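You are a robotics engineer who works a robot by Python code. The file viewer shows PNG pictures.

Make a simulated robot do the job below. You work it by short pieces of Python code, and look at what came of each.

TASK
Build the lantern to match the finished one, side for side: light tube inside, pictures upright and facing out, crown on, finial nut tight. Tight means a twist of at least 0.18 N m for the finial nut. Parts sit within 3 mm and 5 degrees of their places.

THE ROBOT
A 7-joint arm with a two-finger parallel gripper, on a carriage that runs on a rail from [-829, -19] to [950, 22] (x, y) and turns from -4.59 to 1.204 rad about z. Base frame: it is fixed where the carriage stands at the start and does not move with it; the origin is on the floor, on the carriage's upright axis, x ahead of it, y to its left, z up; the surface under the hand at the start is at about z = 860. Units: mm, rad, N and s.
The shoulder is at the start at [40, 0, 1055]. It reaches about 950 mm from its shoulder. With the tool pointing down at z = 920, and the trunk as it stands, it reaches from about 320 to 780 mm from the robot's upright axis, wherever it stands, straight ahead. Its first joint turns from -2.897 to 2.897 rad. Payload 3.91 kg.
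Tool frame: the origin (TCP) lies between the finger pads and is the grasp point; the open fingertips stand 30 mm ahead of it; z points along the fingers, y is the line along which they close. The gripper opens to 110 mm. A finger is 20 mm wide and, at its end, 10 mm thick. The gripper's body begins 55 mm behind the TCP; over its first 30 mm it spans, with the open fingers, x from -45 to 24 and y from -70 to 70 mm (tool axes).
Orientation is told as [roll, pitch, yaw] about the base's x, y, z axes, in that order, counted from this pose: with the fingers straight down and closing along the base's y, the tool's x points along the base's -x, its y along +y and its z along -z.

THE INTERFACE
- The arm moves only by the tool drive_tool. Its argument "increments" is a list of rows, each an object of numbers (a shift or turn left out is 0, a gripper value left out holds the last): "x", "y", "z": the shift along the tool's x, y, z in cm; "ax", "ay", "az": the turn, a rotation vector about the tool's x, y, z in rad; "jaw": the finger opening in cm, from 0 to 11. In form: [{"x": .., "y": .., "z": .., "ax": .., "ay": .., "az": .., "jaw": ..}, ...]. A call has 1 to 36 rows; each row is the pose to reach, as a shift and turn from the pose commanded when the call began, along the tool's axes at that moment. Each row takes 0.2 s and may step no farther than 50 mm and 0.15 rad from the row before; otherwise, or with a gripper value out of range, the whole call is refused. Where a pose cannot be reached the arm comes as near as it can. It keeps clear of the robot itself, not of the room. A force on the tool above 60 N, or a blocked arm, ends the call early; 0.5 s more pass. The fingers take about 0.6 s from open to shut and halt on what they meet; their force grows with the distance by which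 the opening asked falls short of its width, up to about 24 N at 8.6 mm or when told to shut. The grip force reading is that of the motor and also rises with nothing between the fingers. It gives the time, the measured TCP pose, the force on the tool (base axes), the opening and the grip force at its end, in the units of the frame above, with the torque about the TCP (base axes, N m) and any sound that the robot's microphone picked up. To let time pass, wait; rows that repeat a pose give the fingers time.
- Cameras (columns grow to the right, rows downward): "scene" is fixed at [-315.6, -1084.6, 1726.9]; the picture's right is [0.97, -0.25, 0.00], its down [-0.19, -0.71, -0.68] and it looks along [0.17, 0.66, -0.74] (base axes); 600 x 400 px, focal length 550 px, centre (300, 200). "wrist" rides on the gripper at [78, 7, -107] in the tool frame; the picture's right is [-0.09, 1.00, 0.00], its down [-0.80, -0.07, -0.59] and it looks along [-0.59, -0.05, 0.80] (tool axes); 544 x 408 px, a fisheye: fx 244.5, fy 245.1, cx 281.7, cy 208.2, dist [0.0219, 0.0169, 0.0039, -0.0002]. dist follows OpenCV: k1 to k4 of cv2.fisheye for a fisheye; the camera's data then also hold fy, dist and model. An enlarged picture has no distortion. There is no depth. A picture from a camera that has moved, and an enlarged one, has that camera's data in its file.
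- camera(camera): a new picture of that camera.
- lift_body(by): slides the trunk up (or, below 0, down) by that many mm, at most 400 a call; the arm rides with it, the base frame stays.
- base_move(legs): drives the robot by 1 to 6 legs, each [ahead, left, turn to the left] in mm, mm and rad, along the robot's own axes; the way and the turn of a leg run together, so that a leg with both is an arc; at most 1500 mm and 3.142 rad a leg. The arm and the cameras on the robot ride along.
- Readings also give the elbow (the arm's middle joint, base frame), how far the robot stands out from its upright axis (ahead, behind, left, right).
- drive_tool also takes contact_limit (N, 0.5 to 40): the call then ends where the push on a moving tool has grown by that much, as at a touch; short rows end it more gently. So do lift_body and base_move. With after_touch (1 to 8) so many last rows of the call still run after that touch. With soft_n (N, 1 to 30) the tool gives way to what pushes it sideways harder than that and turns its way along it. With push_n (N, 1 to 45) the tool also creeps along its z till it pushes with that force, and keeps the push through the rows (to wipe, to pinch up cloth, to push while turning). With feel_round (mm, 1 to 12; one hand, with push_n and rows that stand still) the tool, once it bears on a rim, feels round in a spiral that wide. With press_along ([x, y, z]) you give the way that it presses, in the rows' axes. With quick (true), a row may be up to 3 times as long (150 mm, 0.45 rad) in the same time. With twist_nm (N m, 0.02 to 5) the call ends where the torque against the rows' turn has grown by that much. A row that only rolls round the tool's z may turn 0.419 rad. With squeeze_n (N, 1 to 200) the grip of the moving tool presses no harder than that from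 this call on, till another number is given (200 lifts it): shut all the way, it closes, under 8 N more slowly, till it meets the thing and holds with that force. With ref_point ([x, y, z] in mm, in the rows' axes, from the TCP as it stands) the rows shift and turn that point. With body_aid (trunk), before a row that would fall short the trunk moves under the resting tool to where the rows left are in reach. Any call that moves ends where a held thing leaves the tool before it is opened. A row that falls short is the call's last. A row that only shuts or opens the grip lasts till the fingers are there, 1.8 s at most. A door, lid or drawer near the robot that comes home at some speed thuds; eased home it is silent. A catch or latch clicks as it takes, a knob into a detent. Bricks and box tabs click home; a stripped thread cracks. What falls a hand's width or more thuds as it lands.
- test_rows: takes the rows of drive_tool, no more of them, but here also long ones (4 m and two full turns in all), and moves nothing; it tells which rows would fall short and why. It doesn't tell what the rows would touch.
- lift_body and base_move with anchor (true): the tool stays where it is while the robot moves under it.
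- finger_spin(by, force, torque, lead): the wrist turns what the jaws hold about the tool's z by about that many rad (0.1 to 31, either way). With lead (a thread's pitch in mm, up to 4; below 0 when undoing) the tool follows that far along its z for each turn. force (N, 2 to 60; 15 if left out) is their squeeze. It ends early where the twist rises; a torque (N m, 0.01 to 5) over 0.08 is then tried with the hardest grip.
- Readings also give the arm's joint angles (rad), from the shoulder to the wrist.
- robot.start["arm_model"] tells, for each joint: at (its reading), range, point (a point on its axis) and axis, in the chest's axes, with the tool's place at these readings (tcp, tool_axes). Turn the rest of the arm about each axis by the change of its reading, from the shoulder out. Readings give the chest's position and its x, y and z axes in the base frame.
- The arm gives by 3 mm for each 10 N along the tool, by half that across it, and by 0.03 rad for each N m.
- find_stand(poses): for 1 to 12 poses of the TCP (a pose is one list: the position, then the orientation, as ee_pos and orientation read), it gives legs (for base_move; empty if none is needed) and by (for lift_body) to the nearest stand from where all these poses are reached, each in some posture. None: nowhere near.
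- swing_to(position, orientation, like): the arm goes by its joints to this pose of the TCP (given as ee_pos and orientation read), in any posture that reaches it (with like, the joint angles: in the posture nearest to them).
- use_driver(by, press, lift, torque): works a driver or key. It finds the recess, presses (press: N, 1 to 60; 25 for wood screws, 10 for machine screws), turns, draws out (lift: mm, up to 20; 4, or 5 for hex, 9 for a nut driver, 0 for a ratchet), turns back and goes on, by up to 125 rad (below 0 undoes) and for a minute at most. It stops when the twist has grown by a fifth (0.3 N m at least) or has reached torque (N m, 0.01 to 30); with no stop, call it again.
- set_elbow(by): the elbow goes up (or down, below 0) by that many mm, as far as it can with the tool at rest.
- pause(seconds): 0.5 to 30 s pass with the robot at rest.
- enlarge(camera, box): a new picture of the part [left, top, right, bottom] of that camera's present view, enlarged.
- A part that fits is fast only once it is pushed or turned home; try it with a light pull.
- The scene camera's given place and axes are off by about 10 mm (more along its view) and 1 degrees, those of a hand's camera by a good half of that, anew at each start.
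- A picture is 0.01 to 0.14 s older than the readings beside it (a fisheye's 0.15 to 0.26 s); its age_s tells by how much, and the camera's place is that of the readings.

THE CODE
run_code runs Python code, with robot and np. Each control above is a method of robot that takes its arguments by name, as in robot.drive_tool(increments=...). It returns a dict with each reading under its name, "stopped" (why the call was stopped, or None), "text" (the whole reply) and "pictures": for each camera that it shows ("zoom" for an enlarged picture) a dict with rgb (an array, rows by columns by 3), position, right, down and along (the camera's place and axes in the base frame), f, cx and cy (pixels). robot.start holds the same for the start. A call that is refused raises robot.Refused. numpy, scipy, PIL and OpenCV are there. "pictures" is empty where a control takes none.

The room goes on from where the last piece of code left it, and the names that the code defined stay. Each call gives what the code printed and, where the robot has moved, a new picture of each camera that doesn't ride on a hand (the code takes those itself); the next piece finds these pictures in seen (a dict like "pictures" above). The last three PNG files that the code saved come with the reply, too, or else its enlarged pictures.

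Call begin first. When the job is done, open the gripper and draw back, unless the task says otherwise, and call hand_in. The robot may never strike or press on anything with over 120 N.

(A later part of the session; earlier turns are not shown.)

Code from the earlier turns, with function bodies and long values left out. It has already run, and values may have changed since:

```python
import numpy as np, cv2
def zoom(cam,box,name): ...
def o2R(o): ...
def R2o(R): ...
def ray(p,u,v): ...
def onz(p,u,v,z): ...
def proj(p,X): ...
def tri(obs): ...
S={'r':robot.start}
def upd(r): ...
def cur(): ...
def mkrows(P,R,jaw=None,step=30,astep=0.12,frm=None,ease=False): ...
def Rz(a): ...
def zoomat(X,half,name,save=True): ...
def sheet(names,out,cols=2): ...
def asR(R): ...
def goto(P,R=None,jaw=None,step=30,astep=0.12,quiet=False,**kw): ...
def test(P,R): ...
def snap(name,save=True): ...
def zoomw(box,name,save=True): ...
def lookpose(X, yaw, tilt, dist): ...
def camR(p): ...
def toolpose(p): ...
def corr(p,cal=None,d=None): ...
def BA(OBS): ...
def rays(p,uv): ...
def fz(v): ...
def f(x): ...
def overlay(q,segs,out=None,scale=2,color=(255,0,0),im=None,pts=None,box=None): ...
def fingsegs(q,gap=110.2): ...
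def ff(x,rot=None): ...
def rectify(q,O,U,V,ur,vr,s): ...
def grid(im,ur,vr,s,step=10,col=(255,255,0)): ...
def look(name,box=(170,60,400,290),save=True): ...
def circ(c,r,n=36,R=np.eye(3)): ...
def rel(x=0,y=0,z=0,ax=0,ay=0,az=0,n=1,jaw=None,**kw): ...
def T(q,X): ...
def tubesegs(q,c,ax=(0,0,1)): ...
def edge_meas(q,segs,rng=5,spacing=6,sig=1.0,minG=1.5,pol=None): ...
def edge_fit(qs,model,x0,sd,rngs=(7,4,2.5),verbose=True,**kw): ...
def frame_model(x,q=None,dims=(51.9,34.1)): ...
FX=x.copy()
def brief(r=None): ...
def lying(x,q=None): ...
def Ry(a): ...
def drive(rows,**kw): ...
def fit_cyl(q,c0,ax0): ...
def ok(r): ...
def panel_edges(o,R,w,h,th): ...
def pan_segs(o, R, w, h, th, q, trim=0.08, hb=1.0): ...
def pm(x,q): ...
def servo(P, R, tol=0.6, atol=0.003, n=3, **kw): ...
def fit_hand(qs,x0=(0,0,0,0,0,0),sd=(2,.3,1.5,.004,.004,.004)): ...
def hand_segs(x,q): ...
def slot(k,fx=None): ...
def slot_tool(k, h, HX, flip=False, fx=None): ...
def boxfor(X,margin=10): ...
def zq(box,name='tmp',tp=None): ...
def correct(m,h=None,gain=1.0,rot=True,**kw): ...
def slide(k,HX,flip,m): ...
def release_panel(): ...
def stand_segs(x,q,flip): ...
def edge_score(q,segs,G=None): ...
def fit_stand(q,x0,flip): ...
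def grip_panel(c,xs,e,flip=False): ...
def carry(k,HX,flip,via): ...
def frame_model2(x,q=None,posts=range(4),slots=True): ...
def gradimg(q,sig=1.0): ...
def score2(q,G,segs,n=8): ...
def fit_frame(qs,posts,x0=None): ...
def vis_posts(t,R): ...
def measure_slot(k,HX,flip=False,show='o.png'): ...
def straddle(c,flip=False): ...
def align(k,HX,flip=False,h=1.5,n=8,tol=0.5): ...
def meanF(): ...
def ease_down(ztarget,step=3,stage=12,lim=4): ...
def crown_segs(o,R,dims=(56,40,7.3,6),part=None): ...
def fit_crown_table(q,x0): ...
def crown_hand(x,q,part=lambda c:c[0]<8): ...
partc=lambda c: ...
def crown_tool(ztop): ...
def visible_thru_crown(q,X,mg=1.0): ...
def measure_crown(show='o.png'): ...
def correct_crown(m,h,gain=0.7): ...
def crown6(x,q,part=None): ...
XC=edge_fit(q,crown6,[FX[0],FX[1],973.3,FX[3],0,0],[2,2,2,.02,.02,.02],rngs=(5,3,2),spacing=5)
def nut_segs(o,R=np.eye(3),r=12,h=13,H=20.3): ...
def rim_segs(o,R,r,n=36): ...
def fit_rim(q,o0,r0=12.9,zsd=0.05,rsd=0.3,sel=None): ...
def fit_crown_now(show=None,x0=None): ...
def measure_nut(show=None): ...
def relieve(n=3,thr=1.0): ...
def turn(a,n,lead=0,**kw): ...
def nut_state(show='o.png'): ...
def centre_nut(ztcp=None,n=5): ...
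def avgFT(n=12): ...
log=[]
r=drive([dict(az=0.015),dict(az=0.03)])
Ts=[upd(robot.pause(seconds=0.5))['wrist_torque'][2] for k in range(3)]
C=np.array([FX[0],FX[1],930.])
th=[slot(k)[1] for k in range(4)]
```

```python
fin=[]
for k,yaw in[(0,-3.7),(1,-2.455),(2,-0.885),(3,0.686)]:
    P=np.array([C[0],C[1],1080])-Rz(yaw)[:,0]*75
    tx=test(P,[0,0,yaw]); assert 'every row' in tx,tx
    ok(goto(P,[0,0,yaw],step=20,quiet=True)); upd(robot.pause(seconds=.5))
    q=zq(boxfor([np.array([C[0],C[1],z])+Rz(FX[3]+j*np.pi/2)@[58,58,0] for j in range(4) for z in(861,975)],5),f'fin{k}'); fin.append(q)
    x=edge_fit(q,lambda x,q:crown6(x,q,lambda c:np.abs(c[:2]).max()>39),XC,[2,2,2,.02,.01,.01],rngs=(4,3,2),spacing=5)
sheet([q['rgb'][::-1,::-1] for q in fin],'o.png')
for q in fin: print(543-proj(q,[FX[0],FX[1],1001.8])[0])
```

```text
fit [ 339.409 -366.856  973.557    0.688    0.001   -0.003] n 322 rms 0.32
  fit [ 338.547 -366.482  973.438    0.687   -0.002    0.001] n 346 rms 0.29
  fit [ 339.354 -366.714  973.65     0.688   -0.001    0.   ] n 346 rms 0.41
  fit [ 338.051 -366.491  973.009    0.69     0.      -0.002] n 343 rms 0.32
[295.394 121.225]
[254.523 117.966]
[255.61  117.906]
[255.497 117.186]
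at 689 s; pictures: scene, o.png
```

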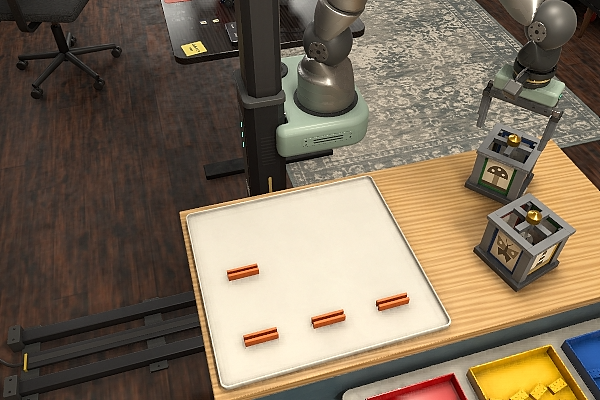

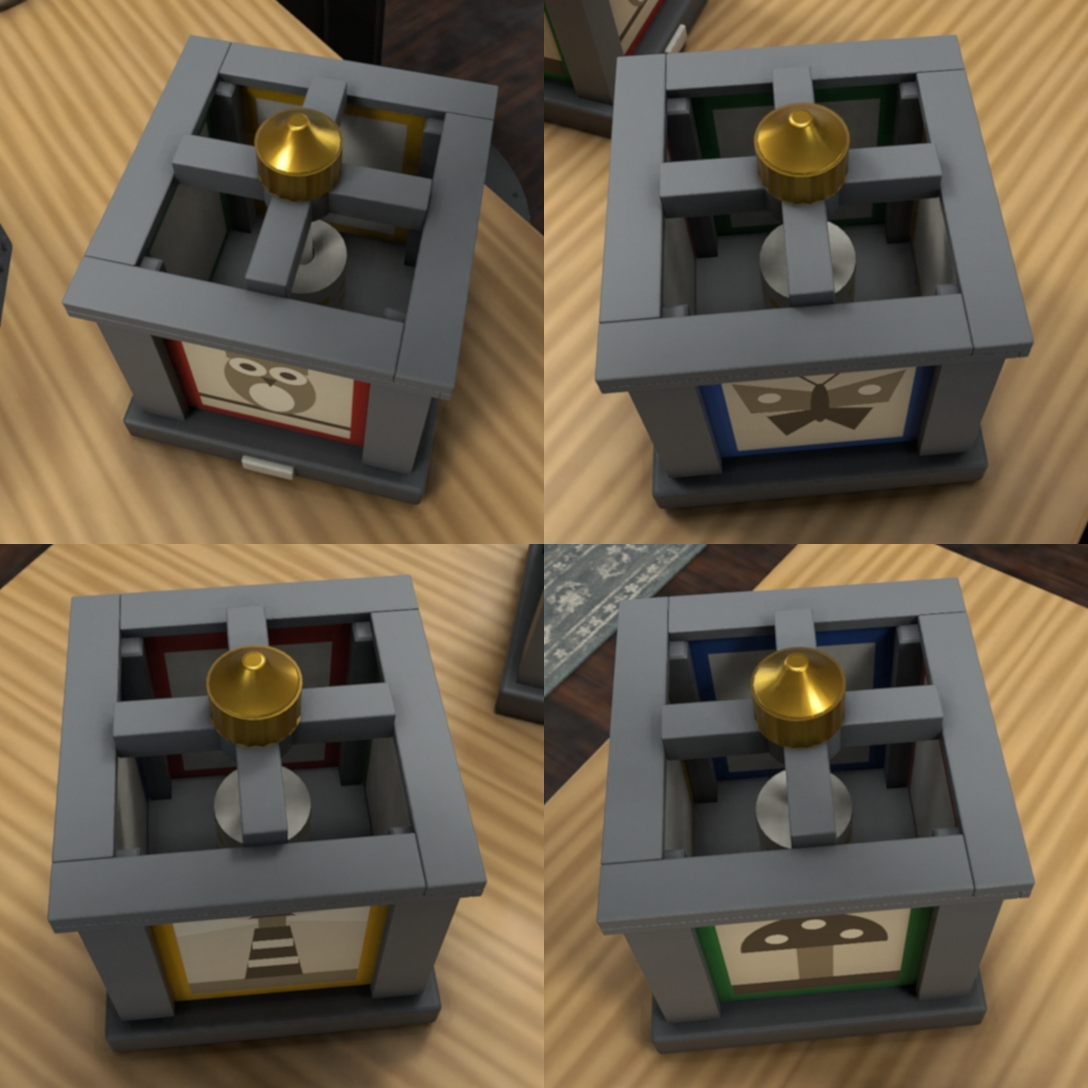

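```python
print(tri([(q,543-u,543-v) for q,(u,v) in zip(fin,[(299,121),(799-544,118),(253,661-544),(797-544,661-544)])]))
ok(goto([237,-419,1208],[0,0,0],jaw=110,step=25))
upd(robot.pause(seconds=2))
z=zoom('scene',[440,110,600,300],'z1.png')
```

```text
(array([ 338.206, -366.133, 1001.992]), [0.46, 0.32, 0.37, 0.61])
pos [ 237.1 -420.9 1209.2] ori [-0.001  0.002  0.001] F [0.4, -0.1, 0.2] T [0.01, 0.04, 0.02] gap 109.5 gf 0.0 []
   err [ 0.1 -1.9  1.2]
at 693 s; pictures: scene, z1.png
```

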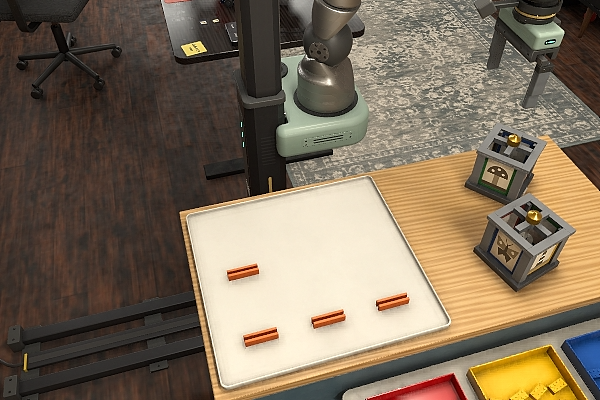

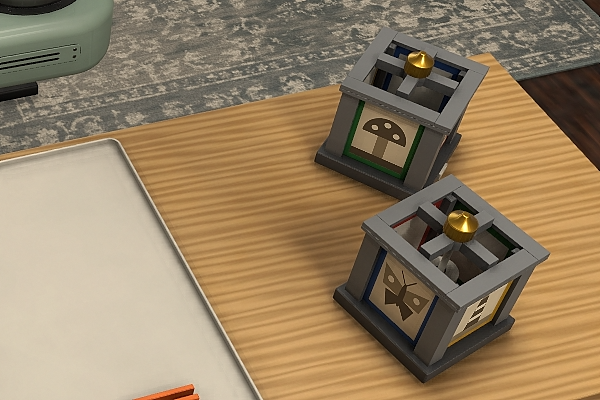

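Request:
hand_in()

```text
Handed in.
```

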